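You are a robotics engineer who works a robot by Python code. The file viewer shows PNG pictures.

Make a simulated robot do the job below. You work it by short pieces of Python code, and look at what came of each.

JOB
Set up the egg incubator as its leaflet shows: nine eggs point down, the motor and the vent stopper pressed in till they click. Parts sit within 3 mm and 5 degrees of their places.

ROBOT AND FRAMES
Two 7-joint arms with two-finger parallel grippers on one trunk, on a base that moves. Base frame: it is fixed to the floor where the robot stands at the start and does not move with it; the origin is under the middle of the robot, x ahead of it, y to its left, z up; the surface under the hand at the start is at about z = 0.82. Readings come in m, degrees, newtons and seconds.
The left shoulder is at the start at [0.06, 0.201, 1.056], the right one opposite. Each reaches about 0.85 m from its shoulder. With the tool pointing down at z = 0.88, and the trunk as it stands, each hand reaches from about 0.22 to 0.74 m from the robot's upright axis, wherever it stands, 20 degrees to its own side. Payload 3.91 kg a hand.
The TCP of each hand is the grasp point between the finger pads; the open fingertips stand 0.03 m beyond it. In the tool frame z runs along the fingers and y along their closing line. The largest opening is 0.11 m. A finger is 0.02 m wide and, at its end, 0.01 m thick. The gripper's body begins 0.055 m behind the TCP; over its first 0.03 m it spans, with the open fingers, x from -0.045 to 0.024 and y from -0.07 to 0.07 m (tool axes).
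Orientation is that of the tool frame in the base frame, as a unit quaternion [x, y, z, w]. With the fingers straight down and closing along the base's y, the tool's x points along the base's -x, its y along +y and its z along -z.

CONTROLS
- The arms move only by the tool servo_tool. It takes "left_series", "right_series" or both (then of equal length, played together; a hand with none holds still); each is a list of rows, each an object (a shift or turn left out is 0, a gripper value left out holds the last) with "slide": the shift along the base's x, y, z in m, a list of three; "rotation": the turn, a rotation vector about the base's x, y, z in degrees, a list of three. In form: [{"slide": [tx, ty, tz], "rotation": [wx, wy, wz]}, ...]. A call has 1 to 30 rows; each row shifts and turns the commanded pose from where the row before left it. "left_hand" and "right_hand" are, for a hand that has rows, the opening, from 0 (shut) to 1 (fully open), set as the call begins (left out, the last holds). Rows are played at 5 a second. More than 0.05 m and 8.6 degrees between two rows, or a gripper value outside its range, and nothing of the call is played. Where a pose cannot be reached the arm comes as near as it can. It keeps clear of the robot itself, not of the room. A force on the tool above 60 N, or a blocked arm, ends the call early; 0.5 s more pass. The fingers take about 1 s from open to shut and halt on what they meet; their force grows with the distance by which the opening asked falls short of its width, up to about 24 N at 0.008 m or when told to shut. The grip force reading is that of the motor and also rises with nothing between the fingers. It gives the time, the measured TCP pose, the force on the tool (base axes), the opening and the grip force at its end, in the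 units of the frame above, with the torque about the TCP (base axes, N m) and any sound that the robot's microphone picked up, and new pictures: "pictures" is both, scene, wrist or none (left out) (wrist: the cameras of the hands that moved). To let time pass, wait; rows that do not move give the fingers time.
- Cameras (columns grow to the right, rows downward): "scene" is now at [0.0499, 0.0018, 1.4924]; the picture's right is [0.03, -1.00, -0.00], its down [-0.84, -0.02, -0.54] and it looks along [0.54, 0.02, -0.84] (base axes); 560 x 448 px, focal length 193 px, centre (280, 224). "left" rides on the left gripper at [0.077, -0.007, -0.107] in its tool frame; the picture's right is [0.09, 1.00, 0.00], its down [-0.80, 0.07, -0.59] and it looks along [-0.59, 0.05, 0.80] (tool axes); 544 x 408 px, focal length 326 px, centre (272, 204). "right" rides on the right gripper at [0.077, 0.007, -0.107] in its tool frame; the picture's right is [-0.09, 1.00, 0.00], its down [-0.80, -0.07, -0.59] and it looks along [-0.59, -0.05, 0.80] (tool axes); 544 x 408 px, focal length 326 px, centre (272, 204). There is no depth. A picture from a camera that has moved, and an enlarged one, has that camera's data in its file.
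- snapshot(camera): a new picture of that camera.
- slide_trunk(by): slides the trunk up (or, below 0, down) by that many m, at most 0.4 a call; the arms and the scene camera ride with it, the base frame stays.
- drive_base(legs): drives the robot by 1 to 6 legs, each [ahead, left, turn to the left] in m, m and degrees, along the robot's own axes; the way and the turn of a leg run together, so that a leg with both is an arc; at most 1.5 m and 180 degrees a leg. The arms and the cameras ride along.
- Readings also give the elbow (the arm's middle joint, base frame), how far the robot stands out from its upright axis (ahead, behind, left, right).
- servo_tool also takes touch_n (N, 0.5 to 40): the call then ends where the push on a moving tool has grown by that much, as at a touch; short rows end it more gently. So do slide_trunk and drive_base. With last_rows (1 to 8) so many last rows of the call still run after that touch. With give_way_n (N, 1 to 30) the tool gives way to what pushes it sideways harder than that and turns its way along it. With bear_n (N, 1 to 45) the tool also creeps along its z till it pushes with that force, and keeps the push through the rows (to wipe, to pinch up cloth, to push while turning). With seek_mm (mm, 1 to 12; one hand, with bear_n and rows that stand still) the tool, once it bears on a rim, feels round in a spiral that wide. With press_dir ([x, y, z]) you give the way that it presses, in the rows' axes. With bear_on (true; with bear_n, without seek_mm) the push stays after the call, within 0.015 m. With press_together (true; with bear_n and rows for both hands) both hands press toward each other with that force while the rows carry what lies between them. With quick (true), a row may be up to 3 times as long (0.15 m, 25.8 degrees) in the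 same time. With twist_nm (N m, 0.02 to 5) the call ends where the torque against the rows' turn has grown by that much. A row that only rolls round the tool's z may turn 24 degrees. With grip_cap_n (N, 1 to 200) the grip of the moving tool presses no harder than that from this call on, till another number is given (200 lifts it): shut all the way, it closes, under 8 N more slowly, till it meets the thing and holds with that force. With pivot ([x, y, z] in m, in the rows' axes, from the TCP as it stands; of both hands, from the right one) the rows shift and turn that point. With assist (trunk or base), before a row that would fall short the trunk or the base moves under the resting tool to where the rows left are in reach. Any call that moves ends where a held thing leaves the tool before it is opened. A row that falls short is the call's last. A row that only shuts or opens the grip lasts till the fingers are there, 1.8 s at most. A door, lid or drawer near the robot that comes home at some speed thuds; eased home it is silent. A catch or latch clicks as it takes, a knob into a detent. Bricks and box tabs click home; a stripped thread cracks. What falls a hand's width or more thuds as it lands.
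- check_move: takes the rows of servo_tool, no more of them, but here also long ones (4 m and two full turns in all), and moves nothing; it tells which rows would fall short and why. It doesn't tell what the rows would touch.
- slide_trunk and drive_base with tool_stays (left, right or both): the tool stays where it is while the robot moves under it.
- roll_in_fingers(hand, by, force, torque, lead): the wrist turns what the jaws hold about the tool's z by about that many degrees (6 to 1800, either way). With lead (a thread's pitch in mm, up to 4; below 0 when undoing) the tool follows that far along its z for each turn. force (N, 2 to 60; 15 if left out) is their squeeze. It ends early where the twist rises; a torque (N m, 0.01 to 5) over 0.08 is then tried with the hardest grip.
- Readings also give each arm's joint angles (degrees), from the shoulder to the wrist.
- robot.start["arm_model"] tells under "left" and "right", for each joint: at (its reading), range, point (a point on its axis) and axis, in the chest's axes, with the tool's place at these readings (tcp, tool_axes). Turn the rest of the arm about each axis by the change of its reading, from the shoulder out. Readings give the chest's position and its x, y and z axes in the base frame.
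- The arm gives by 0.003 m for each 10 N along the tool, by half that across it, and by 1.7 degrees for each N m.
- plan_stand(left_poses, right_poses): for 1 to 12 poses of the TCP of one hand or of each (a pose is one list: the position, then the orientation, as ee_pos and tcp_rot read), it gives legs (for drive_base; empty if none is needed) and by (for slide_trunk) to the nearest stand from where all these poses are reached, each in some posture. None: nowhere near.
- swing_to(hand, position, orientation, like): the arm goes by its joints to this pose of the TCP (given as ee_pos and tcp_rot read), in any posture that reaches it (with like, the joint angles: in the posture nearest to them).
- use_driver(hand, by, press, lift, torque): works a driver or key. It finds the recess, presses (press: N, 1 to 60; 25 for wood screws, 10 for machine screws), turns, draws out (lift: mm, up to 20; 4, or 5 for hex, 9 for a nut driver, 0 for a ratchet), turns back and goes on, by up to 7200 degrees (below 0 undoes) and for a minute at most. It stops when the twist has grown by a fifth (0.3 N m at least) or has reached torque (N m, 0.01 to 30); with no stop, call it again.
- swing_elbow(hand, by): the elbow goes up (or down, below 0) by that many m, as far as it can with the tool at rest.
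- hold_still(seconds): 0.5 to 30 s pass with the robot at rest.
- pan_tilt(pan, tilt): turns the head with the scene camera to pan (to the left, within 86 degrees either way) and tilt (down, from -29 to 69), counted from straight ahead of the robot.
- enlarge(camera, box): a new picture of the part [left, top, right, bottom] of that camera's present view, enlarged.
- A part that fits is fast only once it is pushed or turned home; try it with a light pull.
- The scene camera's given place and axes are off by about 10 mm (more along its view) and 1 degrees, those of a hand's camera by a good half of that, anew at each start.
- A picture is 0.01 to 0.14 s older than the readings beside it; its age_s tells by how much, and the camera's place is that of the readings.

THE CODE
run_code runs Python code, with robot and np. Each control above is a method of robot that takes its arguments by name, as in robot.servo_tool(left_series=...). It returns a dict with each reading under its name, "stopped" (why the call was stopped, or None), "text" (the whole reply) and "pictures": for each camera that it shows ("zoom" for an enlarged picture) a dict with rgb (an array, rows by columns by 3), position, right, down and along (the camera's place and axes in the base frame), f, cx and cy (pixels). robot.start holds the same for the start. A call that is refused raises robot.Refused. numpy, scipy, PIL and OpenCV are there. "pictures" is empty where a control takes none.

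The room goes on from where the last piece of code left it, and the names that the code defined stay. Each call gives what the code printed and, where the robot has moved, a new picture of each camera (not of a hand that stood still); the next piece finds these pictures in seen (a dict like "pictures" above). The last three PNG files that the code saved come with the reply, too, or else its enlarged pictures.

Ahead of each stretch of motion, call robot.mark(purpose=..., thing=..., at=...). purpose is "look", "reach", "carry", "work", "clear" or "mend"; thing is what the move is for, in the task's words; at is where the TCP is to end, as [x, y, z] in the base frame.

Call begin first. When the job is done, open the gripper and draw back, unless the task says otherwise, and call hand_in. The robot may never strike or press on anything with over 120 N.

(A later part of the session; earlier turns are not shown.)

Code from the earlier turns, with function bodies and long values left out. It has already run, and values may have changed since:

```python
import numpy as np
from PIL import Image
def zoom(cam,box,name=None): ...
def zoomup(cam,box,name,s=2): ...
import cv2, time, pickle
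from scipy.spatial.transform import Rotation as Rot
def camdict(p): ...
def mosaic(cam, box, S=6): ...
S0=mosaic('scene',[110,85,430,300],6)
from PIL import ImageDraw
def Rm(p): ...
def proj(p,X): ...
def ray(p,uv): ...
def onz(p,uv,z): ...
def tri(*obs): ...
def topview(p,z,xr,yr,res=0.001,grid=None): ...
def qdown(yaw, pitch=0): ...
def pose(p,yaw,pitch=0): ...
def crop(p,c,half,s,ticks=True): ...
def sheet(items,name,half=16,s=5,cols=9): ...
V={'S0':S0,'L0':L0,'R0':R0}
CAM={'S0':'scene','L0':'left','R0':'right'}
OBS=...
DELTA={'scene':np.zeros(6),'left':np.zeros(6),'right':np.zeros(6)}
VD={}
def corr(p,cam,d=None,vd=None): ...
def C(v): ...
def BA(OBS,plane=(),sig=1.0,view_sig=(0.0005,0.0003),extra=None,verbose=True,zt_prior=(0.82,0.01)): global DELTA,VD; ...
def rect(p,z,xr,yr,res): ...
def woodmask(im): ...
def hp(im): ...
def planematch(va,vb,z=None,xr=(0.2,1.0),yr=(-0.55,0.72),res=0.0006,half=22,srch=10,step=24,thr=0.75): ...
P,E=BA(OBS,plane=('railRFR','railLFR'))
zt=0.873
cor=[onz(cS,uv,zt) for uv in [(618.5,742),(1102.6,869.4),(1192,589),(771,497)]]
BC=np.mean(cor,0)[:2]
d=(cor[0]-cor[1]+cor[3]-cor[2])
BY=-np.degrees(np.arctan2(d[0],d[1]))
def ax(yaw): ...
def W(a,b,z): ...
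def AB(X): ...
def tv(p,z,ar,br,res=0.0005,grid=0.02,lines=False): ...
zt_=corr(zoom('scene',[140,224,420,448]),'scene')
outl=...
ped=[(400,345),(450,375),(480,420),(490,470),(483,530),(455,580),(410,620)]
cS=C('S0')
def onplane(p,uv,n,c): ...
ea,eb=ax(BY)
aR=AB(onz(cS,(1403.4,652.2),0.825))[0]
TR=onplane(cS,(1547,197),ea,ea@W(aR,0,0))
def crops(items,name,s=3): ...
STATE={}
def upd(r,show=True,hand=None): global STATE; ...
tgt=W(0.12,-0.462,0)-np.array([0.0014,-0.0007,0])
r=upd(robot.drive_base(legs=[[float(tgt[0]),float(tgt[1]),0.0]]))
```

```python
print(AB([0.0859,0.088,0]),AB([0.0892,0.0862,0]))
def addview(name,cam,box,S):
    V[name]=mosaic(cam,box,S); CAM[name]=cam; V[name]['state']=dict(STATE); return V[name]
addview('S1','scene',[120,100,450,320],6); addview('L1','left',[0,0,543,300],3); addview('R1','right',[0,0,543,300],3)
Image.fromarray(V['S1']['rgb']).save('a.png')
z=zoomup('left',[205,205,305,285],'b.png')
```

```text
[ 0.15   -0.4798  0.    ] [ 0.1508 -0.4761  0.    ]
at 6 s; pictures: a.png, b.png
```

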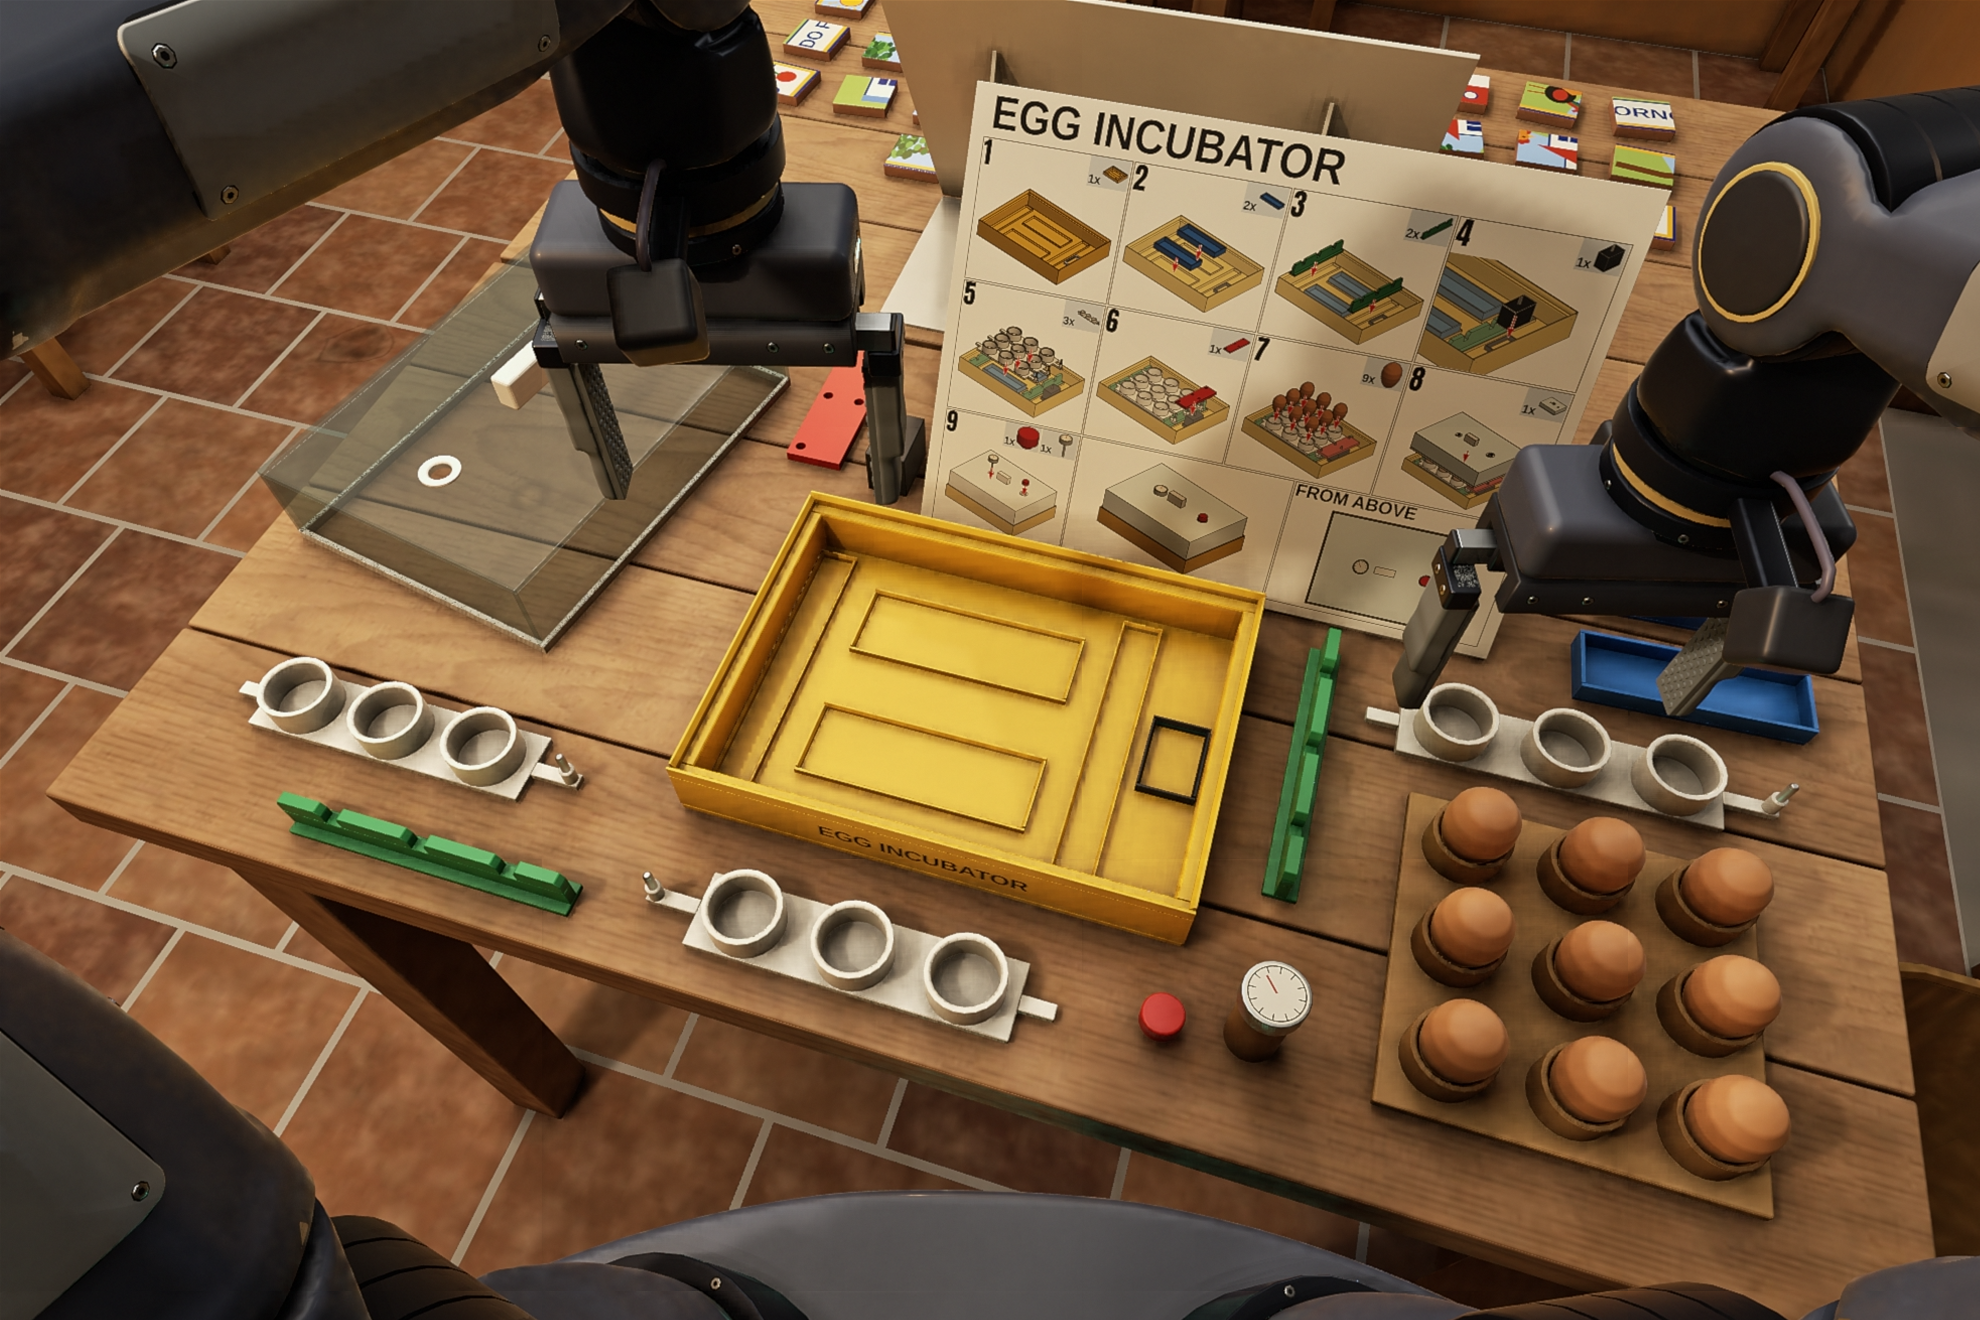

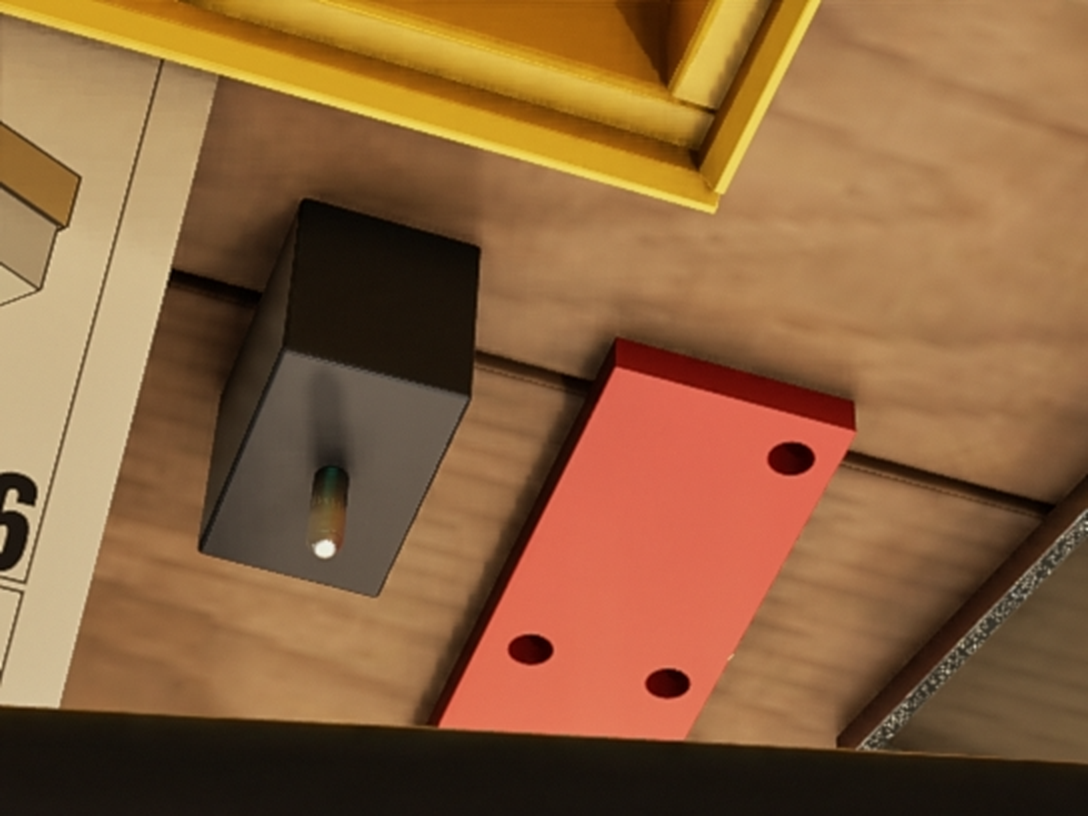

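```python
SIFT=cv2.SIFT_create(6000,contrastThreshold=0.02); KP={}
def kp(v):
    if v not in KP:
        g=cv2.cvtColor(V[v]['rgb'],cv2.COLOR_RGB2GRAY); k,d=SIFT.detectAndCompute(g,None)
        d=np.sqrt(d/(d.sum(1,keepdims=True)+1e-6)); s=np.array([q.size for q in k]); m=s<9
        KP[v]=(np.array([q.pt for q in k])[m]+0.5-0.25,d[m].astype(np.float32))
    return KP[v]
def siftmatch(va,vb,maxn=60,tol=0.003):
    (pa,da),(pb,db)=kp(va),kp(vb); ms=cv2.BFMatcher().knnMatch(da,db,k=2); A,B=C(va),C(vb); out=[]
    for m,n in ms:
        if m.distance<0.65*n.distance:
            ra,rb=ray(A,pa[m.queryIdx]),ray(B,pb[m.trainIdx])
            if np.degrees(np.arccos(min(1,ra@rb)))<3: continue
            X,e=tri((A,pa[m.queryIdx]),(B,pb[m.trainIdx]))
            if e[0]<tol/2 and 0.80<X[2]<1.10 and 0.15<X[0]<1.3 and (X-A['position'])@A['along']>0.1: out.append((tuple(pa[m.queryIdx]),tuple(pb[m.trainIdx])))
    out=list(set(out)); rs=np.random.RandomState(0); rs.shuffle(out)
    return out[:maxn]
def link(va,vb,sift=True,plane=True,maxn=50,**kw):
    for k in [k for k in OBS if k.startswith(f'T_{va}{vb}_') or k.startswith(f'F_{va}{vb}_')]: OBS.pop(k)
    n1=n2=0
    if plane:
        o=planematch(va,vb,thr=0.85,**kw); rs=np.random.RandomState(0); o=[o[i] for i in rs.permutation(len(o))[:maxn]]; n1=len(o)
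        for i,q in enumerate(o): OBS[f'T_{va}{vb}_{i}']={va:tuple(q[0]),vb:tuple(q[1])}
    if sift:
        o=siftmatch(va,vb,maxn); n2=len(o)
        for i,q in enumerate(o): OBS[f'F_{va}{vb}_{i}']={va:tuple(q[0]),vb:tuple(q[1])}
    print(va,vb,n1,n2,end=' | ')
def solve(**kw):
    global P,E
    P,E=BA(OBS,plane=('railRFR','railLFR'),verbose=False,**kw)
    for k in list(E):
        if E[k]>1.5 and k[:2] in('T_','F_'): OBS.pop(k)
    P,E=BA(OBS,plane=('railRFR','railLFR'),**kw)
t=time.time()
for pr in [('S0','S1'),('L0','L1'),('R0','R1')]: link(*pr,srch=14)
for pr in [('S1','L1'),('S1','R1'),('S1','L0'),('S1','R0'),('S0','L1'),('S0','R1'),('L0','R1')]: link(*pr,sift=False,srch=14)
solve(); print(time.time()-t)
for v in VD: print(v,np.degrees(VD[v][:3]).round(3),(VD[v][3:]*1e3).round(2))
crops([(V['S1'],(950,290,1100,430)),(V['S1'],(1090,320,1240,460)),(V['S1'],(1400,230,1590,370))],'a.png',4)
```

```text
S0 S1 50 50 | L0 L1 30 50 | R0 R1 10 9 | S1 L1 50 0 | S1 R1 26 0 | S1 L0 42 0 | S1 R0 18 0 | S0 L1 39 0 | S0 R1 24 0 | L0 R1 6 0 | scene deg [ 0.24  0.44 -0.04] mm [-5.9 -3.7 12.7] sd [0.09 0.1  0.12] [2.8 2.8 5. ]
left deg [ 0.02 -0.93 -0.1 ] mm [ -2.5  -4.  -11.5] sd [0.1  0.1  0.11] [2.7 2.7 4.9]
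right deg [-0.15  0.1   0.49] mm [1.8 2.3 7.6] sd [0.11 0.12 0.12] [2.8 2.7 4.9]
table z 0.827 0.0042 n 492 median err 0.13 cost 116
56.98110556602478
L0 [-0.046 -0.006  0.003] [ 0.4  -0.55  0.1 ]
R0 [-0.005  0.041  0.008] [-0.45 -0.    0.  ]
S0 [-0.013  0.014 -0.001] [-0.17 -0.23  0.15]
L1 [ 0.046  0.002 -0.003] [-0.41  0.52 -0.11]
R1 [ 0.004 -0.041 -0.006] [0.46 0.02 0.01]
S1 [ 0.013 -0.013  0.001] [ 0.16  0.22 -0.14]
at 6 s; pictures: a.png
```

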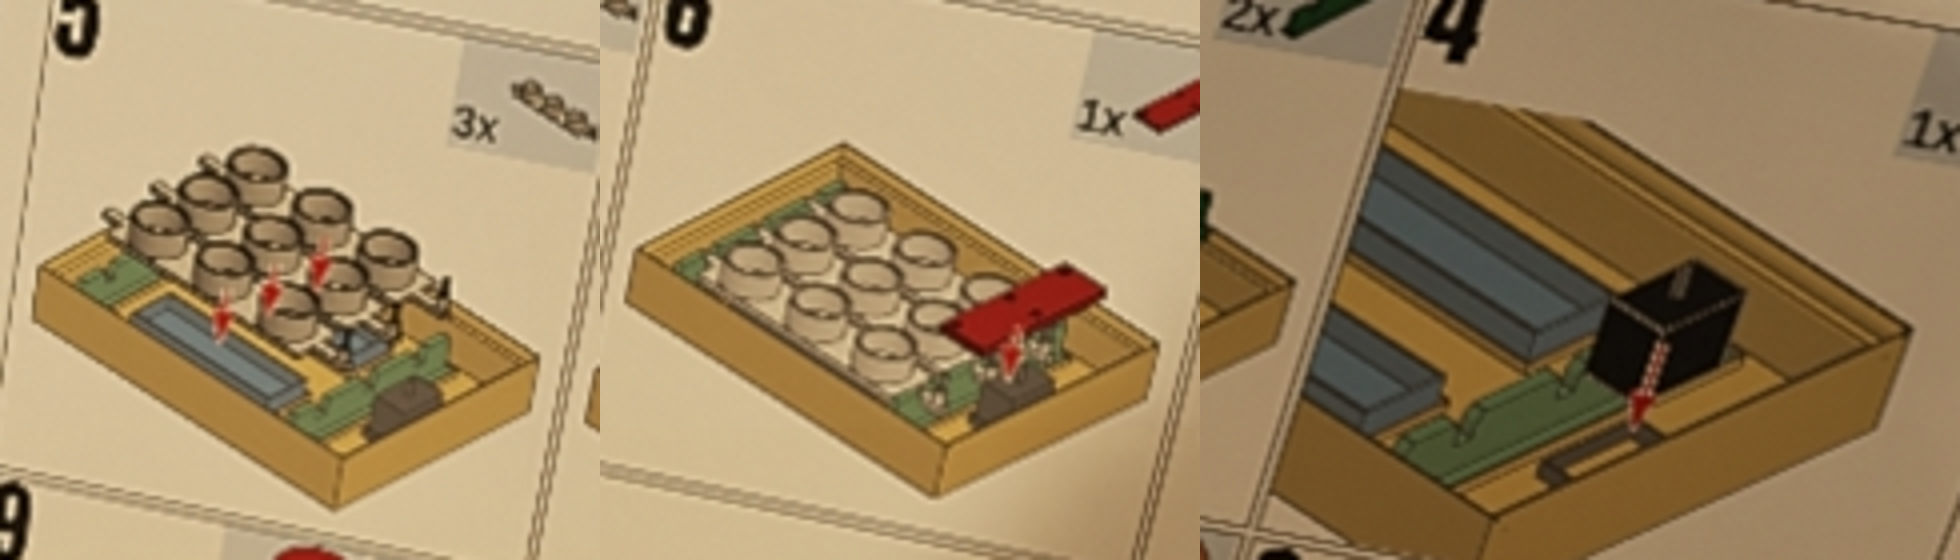

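```python
crops([(V['L1'],(300,420,520,700)),(V['L1'],(1090,470,1310,750))],'a.png',3)
crops([(V['R1'],(300,420,520,700)),(V['R1'],(1180,360,1400,640))],'b.png',3)
crops([(V['S1'],(520,320,660,510)),(V['S1'],(830,300,930,510)),(V['S1'],(1380,520,1520,720)),(V['S1'],(1640,590,1760,720))],'c.png',3)
```

```text
at 6 s; pictures: a.png, b.png, c.png
```

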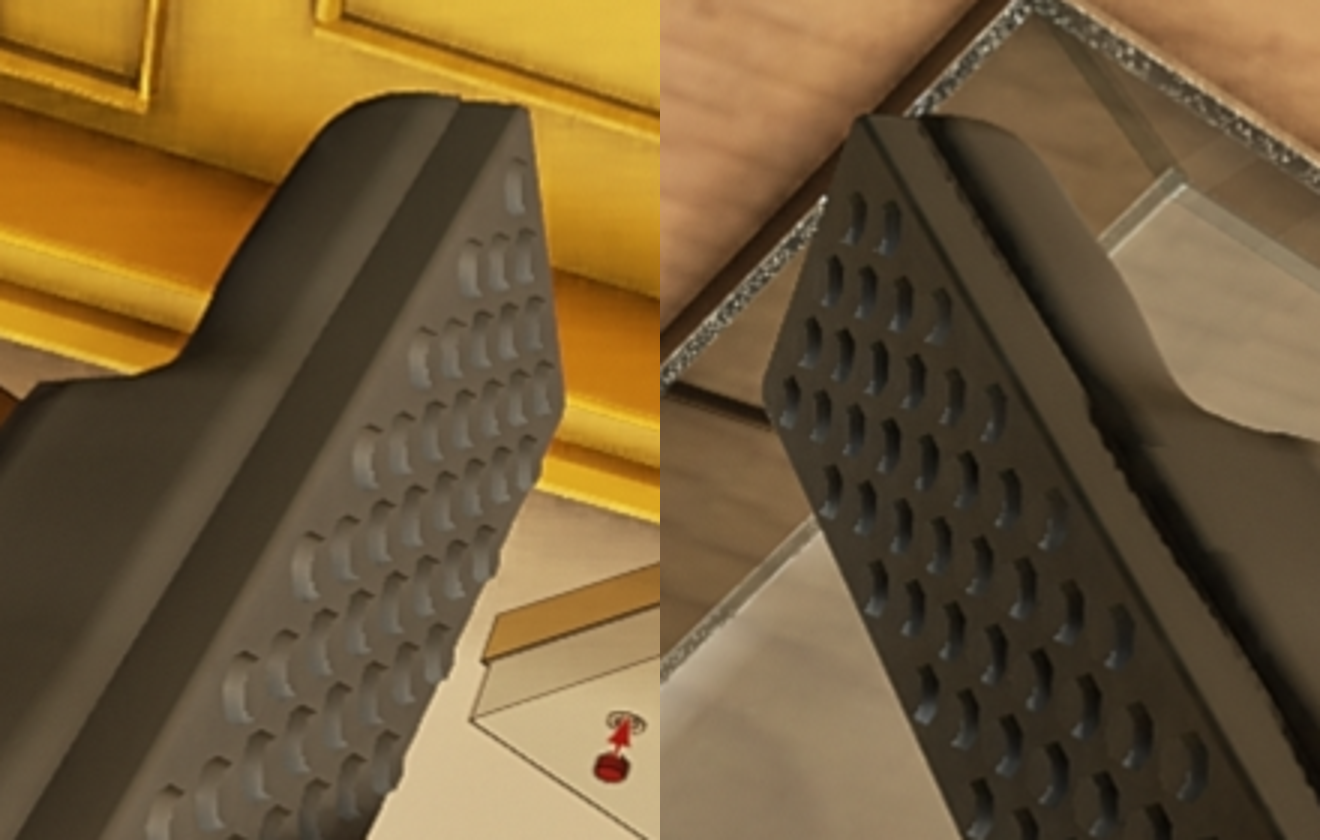

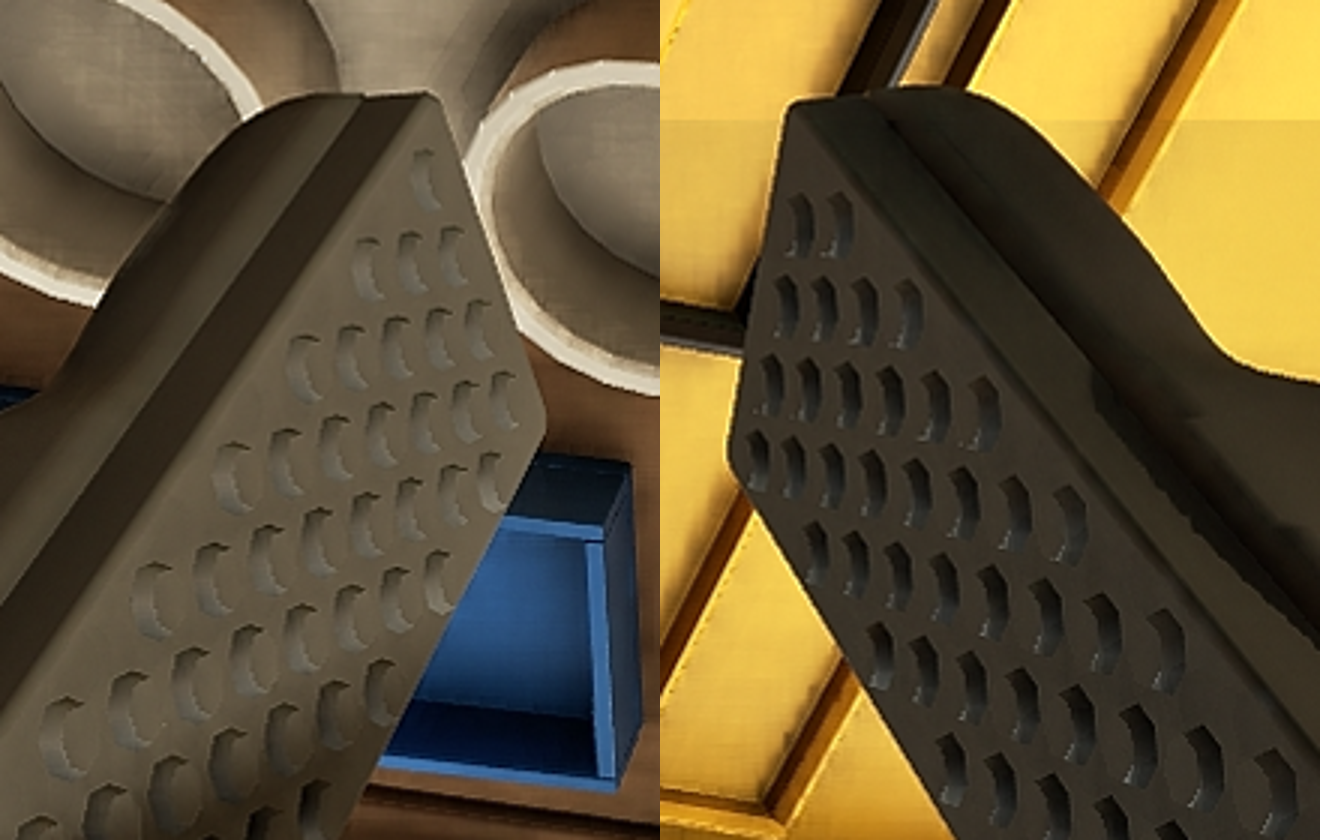

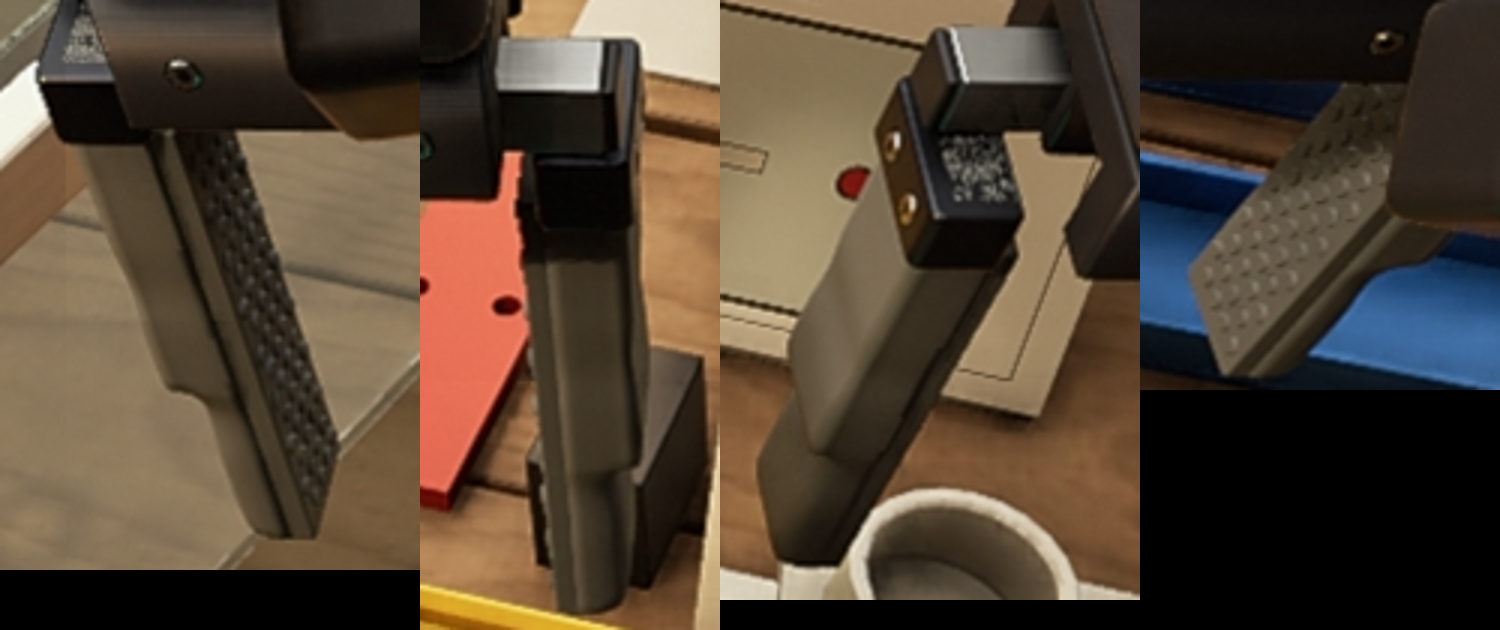

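```python
V['L0']['state']=V['R0']['state']=V['S0']['state']={k:v for k,v in robot.start.items() if k not in('pictures','text')}
def mount(cam):
    ps=[];Rs=[]
    for v in V:
        if CAM[v]==cam:
            st=V[v]['state']; Rt=Rot.from_quat(st[cam+'_tcp_rot']).as_matrix()
            ps.append((V[v]['position']-np.array(st[cam+'_ee_pos']))@Rt); Rs.append(Rm(V[v])@Rt)
    u,s,vt=np.linalg.svd(np.mean(Rs,0)); R=u@vt
    return dict(position=np.mean(ps,0),right=R[0],down=R[1],along=R[2],f=325.7*3,cx=272*3,cy=204*3)
MOUNT={c:mount(c) for c in('left','right')}; print(MOUNT)
FING={'left':[(476,455.3),(488.7,558.3),(1155.3,508.7),(1123.7,602.7)],'right':[(444.7,450.7),(482.7,563.3),(1223.3,394),(1202.3,515)]}
FP=np.array([[0.01,-0.055,0.03],[-0.01,-0.055,0.03],[0.01,0.055,0.03],[-0.01,0.055,0.03]])
def fextra(D,sig=4.0):
    return np.concatenate([((proj(corr(MOUNT[c],c,D[c]),FP)-FING[c])/sig).ravel() for c in('left','right')])
print(fextra(DELTA,1).reshape(-1,2).round(1))
solve(extra=fextra,sig=0.5)
print(fextra(DELTA,1).reshape(-1,2).round(1))
for c in ('left','right'):
    m=corr(MOUNT[c],c); print([ (onplane(m,uv,np.array([0,1.,0]),FP[i,1])*1e3).round(1) for i,uv in enumerate(FING[c])])
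```

```text
{'left': {'position': array([ 0.0775, -0.0058, -0.1074]), 'right': array([ 0.0882,  0.9961, -0.0003]), 'down': array([-0.8023,  0.0709, -0.5927]), 'along': array([-0.5904,  0.0525,  0.8054]), 'f': 977.0999999999999, 'cx': 816, 'cy': 612}, 'right': {'position': array([ 0.0773,  0.0072, -0.1081]), 'right': array([-0.087 ,  0.9962, -0.0014]), 'down': array([-0.8005, -0.0708, -0.5952]), 'along': array([-0.593 , -0.0507,  0.8036]), 'f': 977.0999999999999, 'cx': 816, 'cy': 612}}
[[  0.3  -7.9]
 [  0.1  -7.5]
 [-19.6  -9.1]
 [-19.8  -7.6]
 [-12.3 -14. ]
 [-11.7 -14.5]
 [-46.2 -12. ]
 [-42.7 -12.4]]
scene deg [ 0.19  0.44 -0.1 ] mm [-3.6 -0.9 16.1] sd [0.06 0.06 0.07] [0.8 0.6 0.9]
left deg [ 0.08 -0.9  -0.16] mm [-4.3 -6.2 -6.3] sd [0.06 0.06 0.07] [0.4 0.4 0.7]
right deg [-0.1   0.09  0.42] mm [-2.3 -0.4 13.2] sd [0.07 0.08 0.07] [0.4 0.3 0.6]
table z 0.8188 0.0008 n 488 median err 0.1 cost 267
[[ 1.  -0.1]
 [ 1.2  2.9]
 [ 2.5 -0.7]
 [-0.   3.1]
 [-0.6 -2.3]
 [ 0.7  0.4]
 [-2.5 -3. ]
 [-3.2  0.4]]
[array([ 10.2, -55. ,  29.5]), array([ -9.1, -55. ,  29.5]), array([ 9.4, 55. , 30.8]), array([-9.6, 55. , 30.4])]
[array([  9.7, -55. ,  29.9]), array([ -9.8, -55. ,  29.8]), array([10., 55., 29.]), array([-9.2, 55. , 28.8])]
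at 6 s; pictures: none, as the robot has not moved
```

```python
def refit_base():
    global BC,BY
    cS=C('S0'); zt=np.mean([P['bFLt'][2],P['bFRt'][2]])
    cor=[onz(cS,uv,zt) for uv in [(618.5,742),(1102.6,869.4),(1192,589),(771,497)]]
    BC=np.mean(cor,0)[:2]; d=(cor[0]-cor[1]+cor[3]-cor[2]); BY=-np.degrees(np.arctan2(d[0],d[1])); print(zt,BC,BY,[np.linalg.norm(cor[i]-cor[(i+1)%4]).round(4) for i in range(4)])
refit_base()
for k in P:
    if k[:2] not in('T_','F_'): print(k,(AB(P[k])*1e3).round(1),round(E[k],1))
def hcat(ims,name,vert=False):
    if vert:
        S=Image.new('RGB',(max(i.width for i in ims),sum(i.height for i in ims))); y=0
        for i in ims: S.paste(i,(0,y)); y+=i.height
    else:
        S=Image.new('RGB',(sum(i.width for i in ims),max(i.height for i in ims))); x=0
        for i in ims: S.paste(i,(x,0)); x+=i.width
    S.save(name)
hcat([tv(C(v),0.838,(0.37,0.56),(0.11,0.29),0.00033) for v in('S1','R0','R1')],'a.png')
hcat([tv(C(v),0.826,(-0.17,0.17),(-0.12,0.12),0.0004) for v in('S1','L1')],'b.png')
```

```text
0.8700018167867516 [0.585  0.0979] -15.599919305868706 [np.float64(0.3299), np.float64(0.2451), np.float64(0.3295), np.float64(0.2451)]
bFLt [-164.9 -122.8  870.5] 0.5
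bFRt [ 165.1 -122.3  869.5] 0.3
bBLt [-173.8  136.2  856.2] 0.0
tnFR [ 53.2 -78.4 829.9] 0.2
tnBR [ 52.2 -23.5 831.7] 0.4
tnFL [-104.4  -77.7  827.9] 1.0
tfFR [ 53.   25.3 830.1] 0.4
tfBL [-102.4   77.2  833.9] 0.1
mFL [112.9 -26.9 832.8] 0.2
cartBL [283.3  24.2 827.2] 0.2
leafR [323.4 153.4 821.5] 0.9
c3axF [250.1  76.5 824. ] 0.5
c3FL [272.1  56.7 823.4] 1.2
c2pin [-152.6 -186.   852.3] 0.1
c1pin [-242.3 -126.8  852.9] 0.1
railRFR [226.7 -72.3 819.1] 3.0
c3FR [476.5  55.8 826.3] 0.8
therm [ 214.1 -163.3  887.3] 0.2
railLFR [-201.7 -214.3  818.9] 1.4
at 6 s; pictures: a.png, b.png
```

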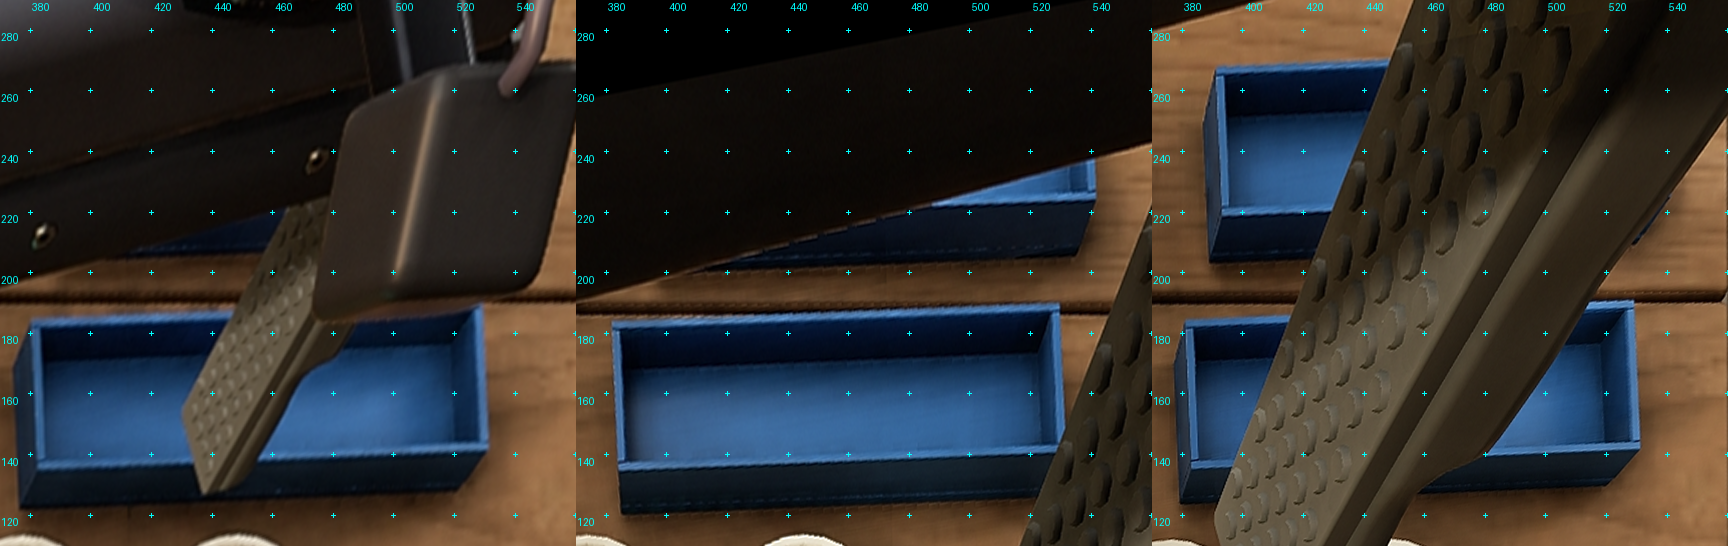

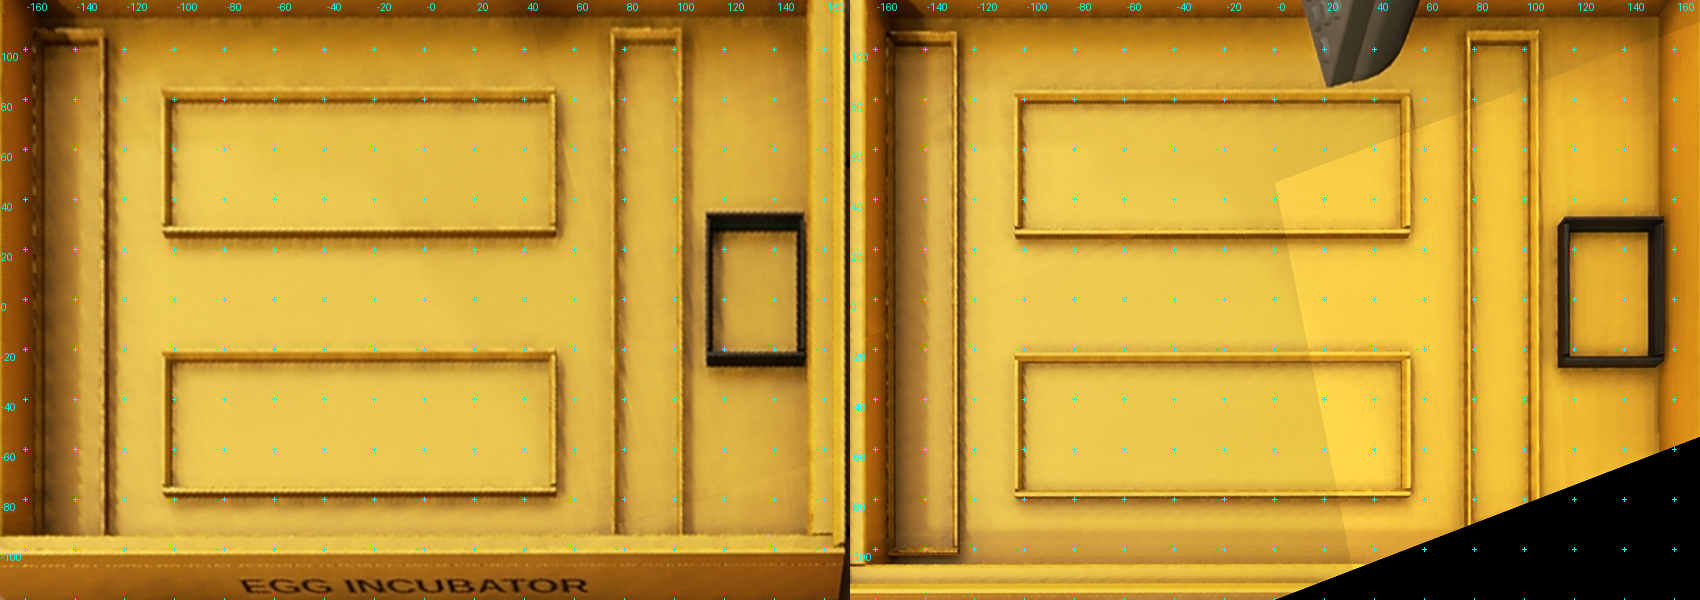

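```python
R0q=Rot.from_quat([0,1,0,0])
def ori(yaw,lean=0,roll=0):
    return Rot.from_euler('ZYX',[BY+yaw,-lean,roll],degrees=True)*R0q
YAWREF={'left':15.6,'right':15.6}
def cur(hand):
    p=AB(np.array(STATE[hand+'_ee_pos']))*1e3
    e=(Rot.from_quat(STATE[hand+'_tcp_rot'])*R0q.inv()).as_euler('ZYX',degrees=True)
    y=e[0]-BY; y=y+360*np.round((YAWREF[hand]-y)/360)
    return np.array([p[0],p[1],p[2],y,-e[1],e[2]])
def full(w,prev):
    w=list(w)+[None]*(6-len(w)); return np.array([prev[i] if w[i] is None else w[i] for i in range(6)],float)
def curve(start,wps,blend=40):
    pts=[np.array(start,float)]
    for w in wps: pts.append(full(w,pts[-1]))
    wt=np.array([1,1,1,5.5,5.5,5.5]); out=[pts[0]]
    for i in range(1,len(pts)-1):
        a,b,c=pts[i-1:i+2]; la=max(np.linalg.norm((b-a)[:3]),1e-6); lc=max(np.linalg.norm((c-b)[:3]),1e-6)
        bl=blend[i-1] if hasattr(blend,'__len__') else blend
        p0=b+(a-b)*min(bl/la,0.5); p2=b+(c-b)*min(bl/lc,0.5)
        for t in np.linspace(0,1,15): out.append((1-t)**2*p0+2*t*(1-t)*b+t*t*p2)
    out.append(pts[-1]); out=np.array(out); d=np.diff(out,axis=0)
    s=np.r_[0,np.cumsum(np.maximum(np.linalg.norm(d[:,:3],axis=1),5.5*np.linalg.norm(d[:,3:],axis=1))+1e-9)]
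    return out,s
def samples(start,wps,v=40,blend=40,n=None,acc=14):
    out,s=curve(start,wps,blend); L=s[-1]
    def prof(n): i=np.arange(n); return np.minimum(np.minimum((i+0.7)*acc,(n-i-0.4)*acc),v)
    if n is None:
        n=1
        while prof(n).sum()<L: n+=1
    st=prof(n); ss=np.cumsum(st)/st.sum()*L
    return np.array([[np.interp(x,s,out[:,k]) for k in range(6)] for x in ss])
def torows(start,S):
    rows=[]; prev=np.array(start,float)
    for q in S:
        dp=W(*(q[:3]/1e3))-W(*(prev[:3]/1e3)); dr=(ori(*q[3:])*ori(*prev[3:]).inv()).as_rotvec(degrees=True)
        rows.append({'slide':[float(x) for x in dp],'rotation':[float(x) for x in dr]}); prev=q
    return rows
def mark(purpose,thing,w): robot.mark(purpose=purpose,thing=thing,at=[round(float(x),4) for x in W(*(np.array(w[:3],float)/1e3))])
def go(hand,wps,grip=None,v=40,blend=40,check=False,still=0,start=None,show=True,acc=14,**kw):
    st=cur(hand) if start is None else np.array(start,float)
    S=samples(st,wps,v,blend,acc=acc); rows=torows(st,S)+[{'slide':[0,0,0]}]*still
    if check:
        print(len(rows),'rows:',robot.check_move(**{hand+'_series':rows[:30]})['text'][:600]); return
    if grip is not None: kw[hand+'_hand']=float(grip/110)
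    for i in range(0,len(rows),30):
        r=robot.servo_tool(**{hand+'_series':rows[i:i+30]},**kw)
        if r['stopped']: break
    YAWREF[hand]=S[-1][3]; upd(r,show,hand); return r
def setgrip(hand,mm,n=1,**kw):
    r=robot.servo_tool(**{hand+'_series':[{'slide':[0,0,0]}]*n,hand+'_hand':float(mm/110)},**kw); return upd(r,True,hand)
wp=[(456.9,163.6,915,92.3,0,0)]
go('right',[(440,140,980,80,0,0)]+wp,check=True)
go('right',[(440,140,980,80,0,0)]+wp+[(None,None,855),(None,None,900),(466,247.5,920,93),(None,None,855)],check=True,v=50)
```

```text
14 rows: every row is in reach
16 rows: every row is in reach
at 6 s; pictures: scene
```

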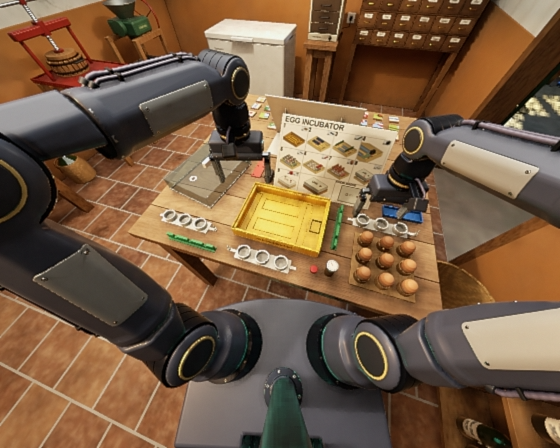

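```python
def go2(lw,rw,lgrip=None,rgrip=None,v=40,blend=40,check=False,**kw):
    sl,sr=cur('left'),cur('right')
    n=max(len(samples(sl,lw,v,blend)),len(samples(sr,rw,v,blend)))
    SL,SR=samples(sl,lw,v,blend,n),samples(sr,rw,v,blend,n); L,R=torows(sl,SL),torows(sr,SR)
    if check: print(n,robot.check_move(left_series=L[:30],right_series=R[:30])['text'][:600]); return
    if lgrip is not None: kw['left_hand']=float(lgrip/110)
    if rgrip is not None: kw['right_hand']=float(rgrip/110)
    for i in range(0,n,30):
        r=robot.servo_tool(left_series=L[i:i+30],right_series=R[i:i+30],**kw)
        if r['stopped']: break
    YAWREF['left']=SL[-1][3]; YAWREF['right']=SR[-1][3]; return upd(r)
lw=[(-300,-204,930,90,0,0)]; rw=[(440,140,980,80,0,0),(456.9,163.6,915,92.3,0,0)]
go2(lw,rw,check=True)
mark('reach','water trough',(456.9,163.6,855))
r=go2(lw,rw,lgrip=30,rgrip=66)
addview('R2','right',[0,0,543,300],3); addview('L2','left',[0,0,543,300],3);addview('S2','scene',[120,100,450,320],6)
Image.fromarray(V['R2']['rgb']).save('a.png')
```

```text
14 every row is in reach
left ab [-300.  -204.4  930.8] ypr [90.16  0.02  0.16] open 0.0296 gf 0.1 F [-0.4, 1.0, -0.1] T [0.04, 0.05, 0.02] q [1.3, 17.8, -22.3, 112.1, -16.9, 44.8, 63.7]
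right ab [455.4 162.1 918.7] ypr [92.36  0.07 -0.09] open 0.0656 gf 0.1 F [-0.1, 0.2, -0.1] T [-0.01, 0.05, -0.02] q [25.3, 41.8, -1.5, 66.0, -18.8, 64.1, -96.1]
t 9.8 stopped None {"left joints allow a turn about the tool's z of": [250.0, -180.0], "right joints allow a turn about the tool's z of": [300.0, -90.0], 'stops so far': 1}
at 10 s; pictures: scene, right, left, a.png
```

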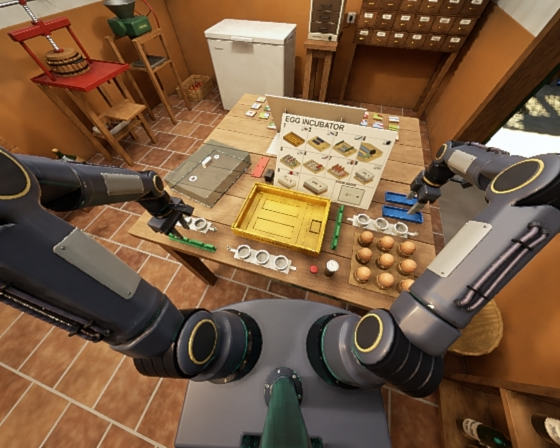

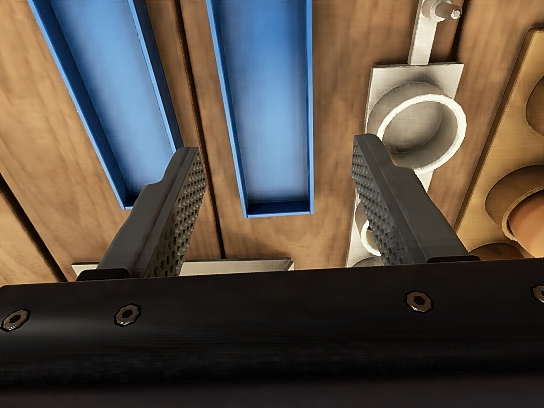

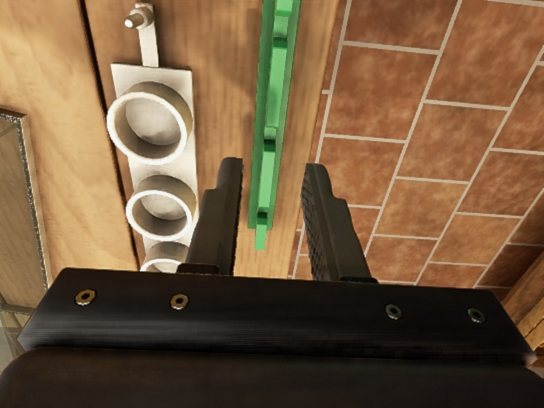

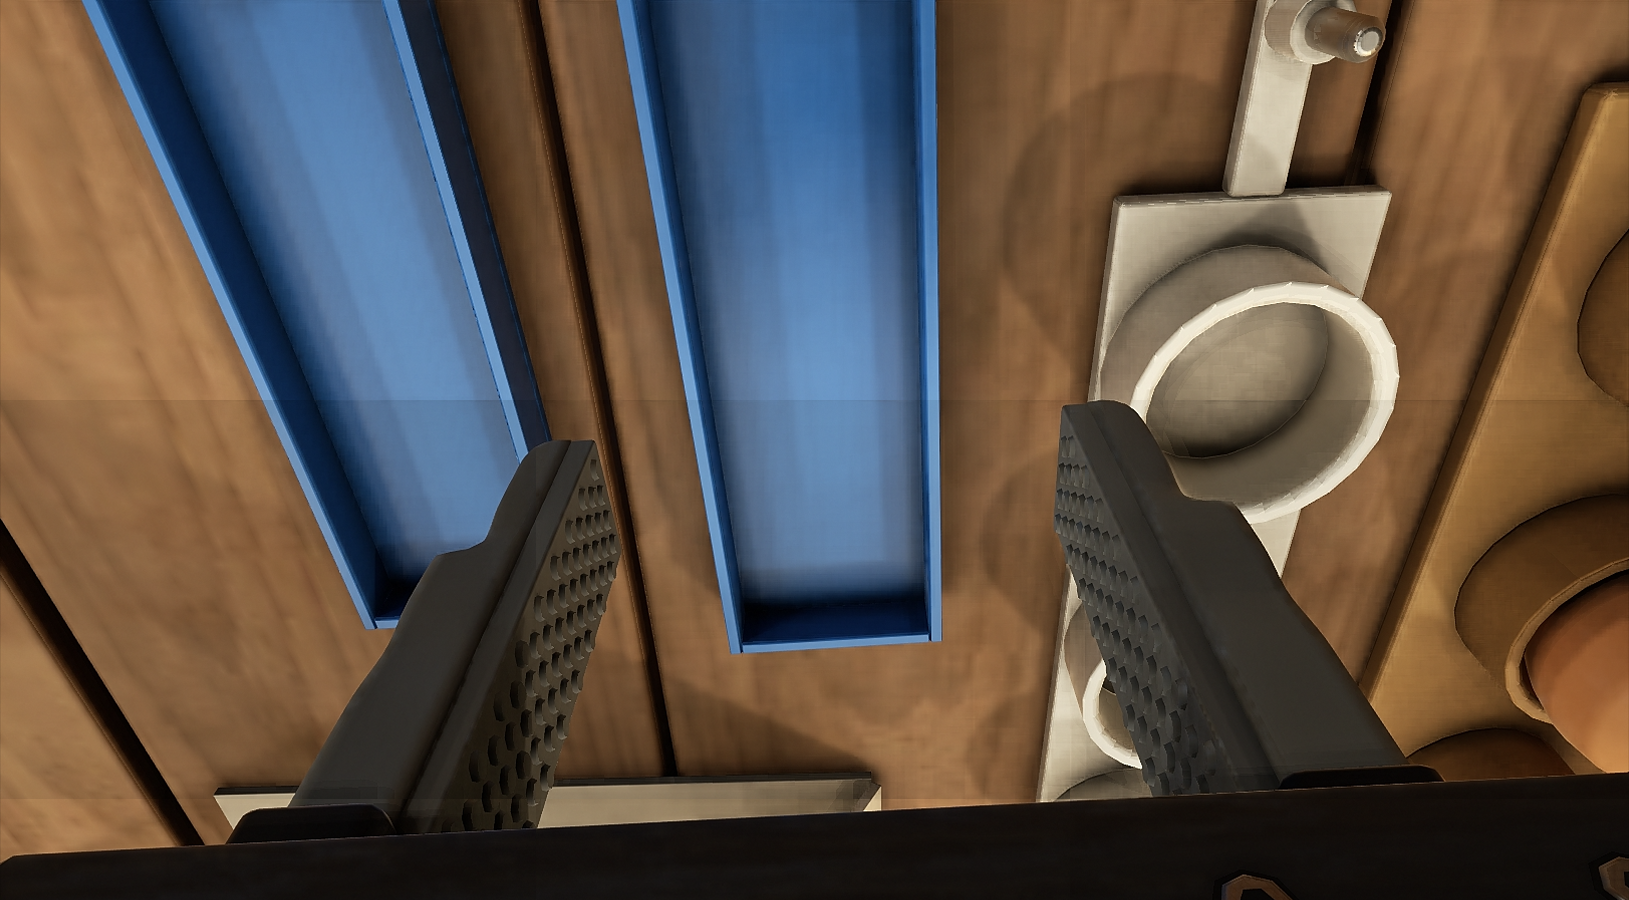

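```python
def tcp_from_cam(p,cam):
    Rt=Rm(p).T@Rm(MOUNT[cam]); pos=p['position']-Rt@MOUNT[cam]['position']
    return pos,Rot.from_matrix(Rt)
def showtcp(p,cam):
    pos,R=tcp_from_cam(p,cam); e=(R*R0q.inv()).as_euler('ZYX',degrees=True); print(cam,(AB(pos)*1e3).round(1),(e-[BY,0,0]).round(2))
showtcp(V['R2'],'right'); showtcp(V['L2'],'left'); showtcp(robot.snapshot(camera='right')['pictures']['right'],'right'); showtcp(seen['right'],'right')
print(V['S2']['position'],V['S1']['position'])
for pr in [('S1','R2'),('R0','R2'),('R1','R2'),('S2','R2'),('S1','L2'),('S0','L2'),('L1','L2'),('L0','L2'),('S2','S0'),('S2','L1'),('S2','R1')]: link(*pr,sift=False,srch=14,step=14,half=16,maxn=30)
solve(extra=fextra,sig=0.5)
for v in VD: print(v,np.degrees(VD[v][:3]).round(3),(VD[v][3:]*1e3).round(2))
refit_base()
hcat([tv(C(v),0.839,(0.37,0.56),(0.11,0.29),0.00033) for v in('S2','R0','R2')],'a.png')
```

```text
right [455.3 163.2 916.9] [92.24 -0.   -0.19]
left [-300.5 -204.   930.6] [90.   -0.    0.06]
right [455.3 163.2 916.9] [92.24 -0.   -0.19]
right [455.3 163.2 916.9] [92.24 -0.   -0.19]
[0.1378 0.0888 1.4924] [0.1371 0.0888 1.4924]
S1 R2 5 0 | R0 R2 7 0 | R1 R2 8 0 | S2 R2 30 0 | S1 L2 30 0 | S0 L2 30 0 | L1 L2 30 0 | L0 L2 30 0 | S2 S0 30 0 | S2 L1 30 0 | S2 R1 30 0 | scene deg [ 0.18  0.47 -0.04] mm [-4.2 -0.6 14.7] sd [0.04 0.04 0.04] [0.5 0.5 0.6]
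left deg [ 0.12 -0.95 -0.08] mm [-3.5 -6.4 -6.5] sd [0.04 0.04 0.04] [0.2 0.3 0.5]
right deg [-0.07  0.08  0.51] mm [-2.1 -0.5 13.3] sd [0.05 0.06 0.04] [0.3 0.3 0.5]
table z 0.8173 0.0005 n 741 median err 0.1 cost 370
L0 [-0.066  0.019 -0.011] [ 0.43 -0.78  0.02]
R0 [-0.02   0.069  0.008] [-0.69 -0.07 -0.02]
S0 [-0.001 -0.002 -0.001] [ 0.02 -0.02 -0.04]
L1 [ 0.062 -0.008 -0.028] [0.01 0.88 0.14]
R1 [ 0.03  -0.073 -0.025] [0.8  0.41 0.29]
S1 [-0.004 -0.003  0.003] [-0.06  0.08  0.05]
L2 [-0.002 -0.032  0.038] [ 0.15 -0.37 -0.19]
R2 [-0.005 -0.007  0.017] [ 0.29 -0.1  -0.29]
S2 [ 0.006  0.005 -0.002] [ 0.03 -0.06 -0.01]
0.8687762515466244 [0.5859 0.0992] -15.525378593750148 [np.float64(0.3311), np.float64(0.2461), np.float64(0.3308), np.float64(0.2461)]
at 10 s; pictures: a.png
```

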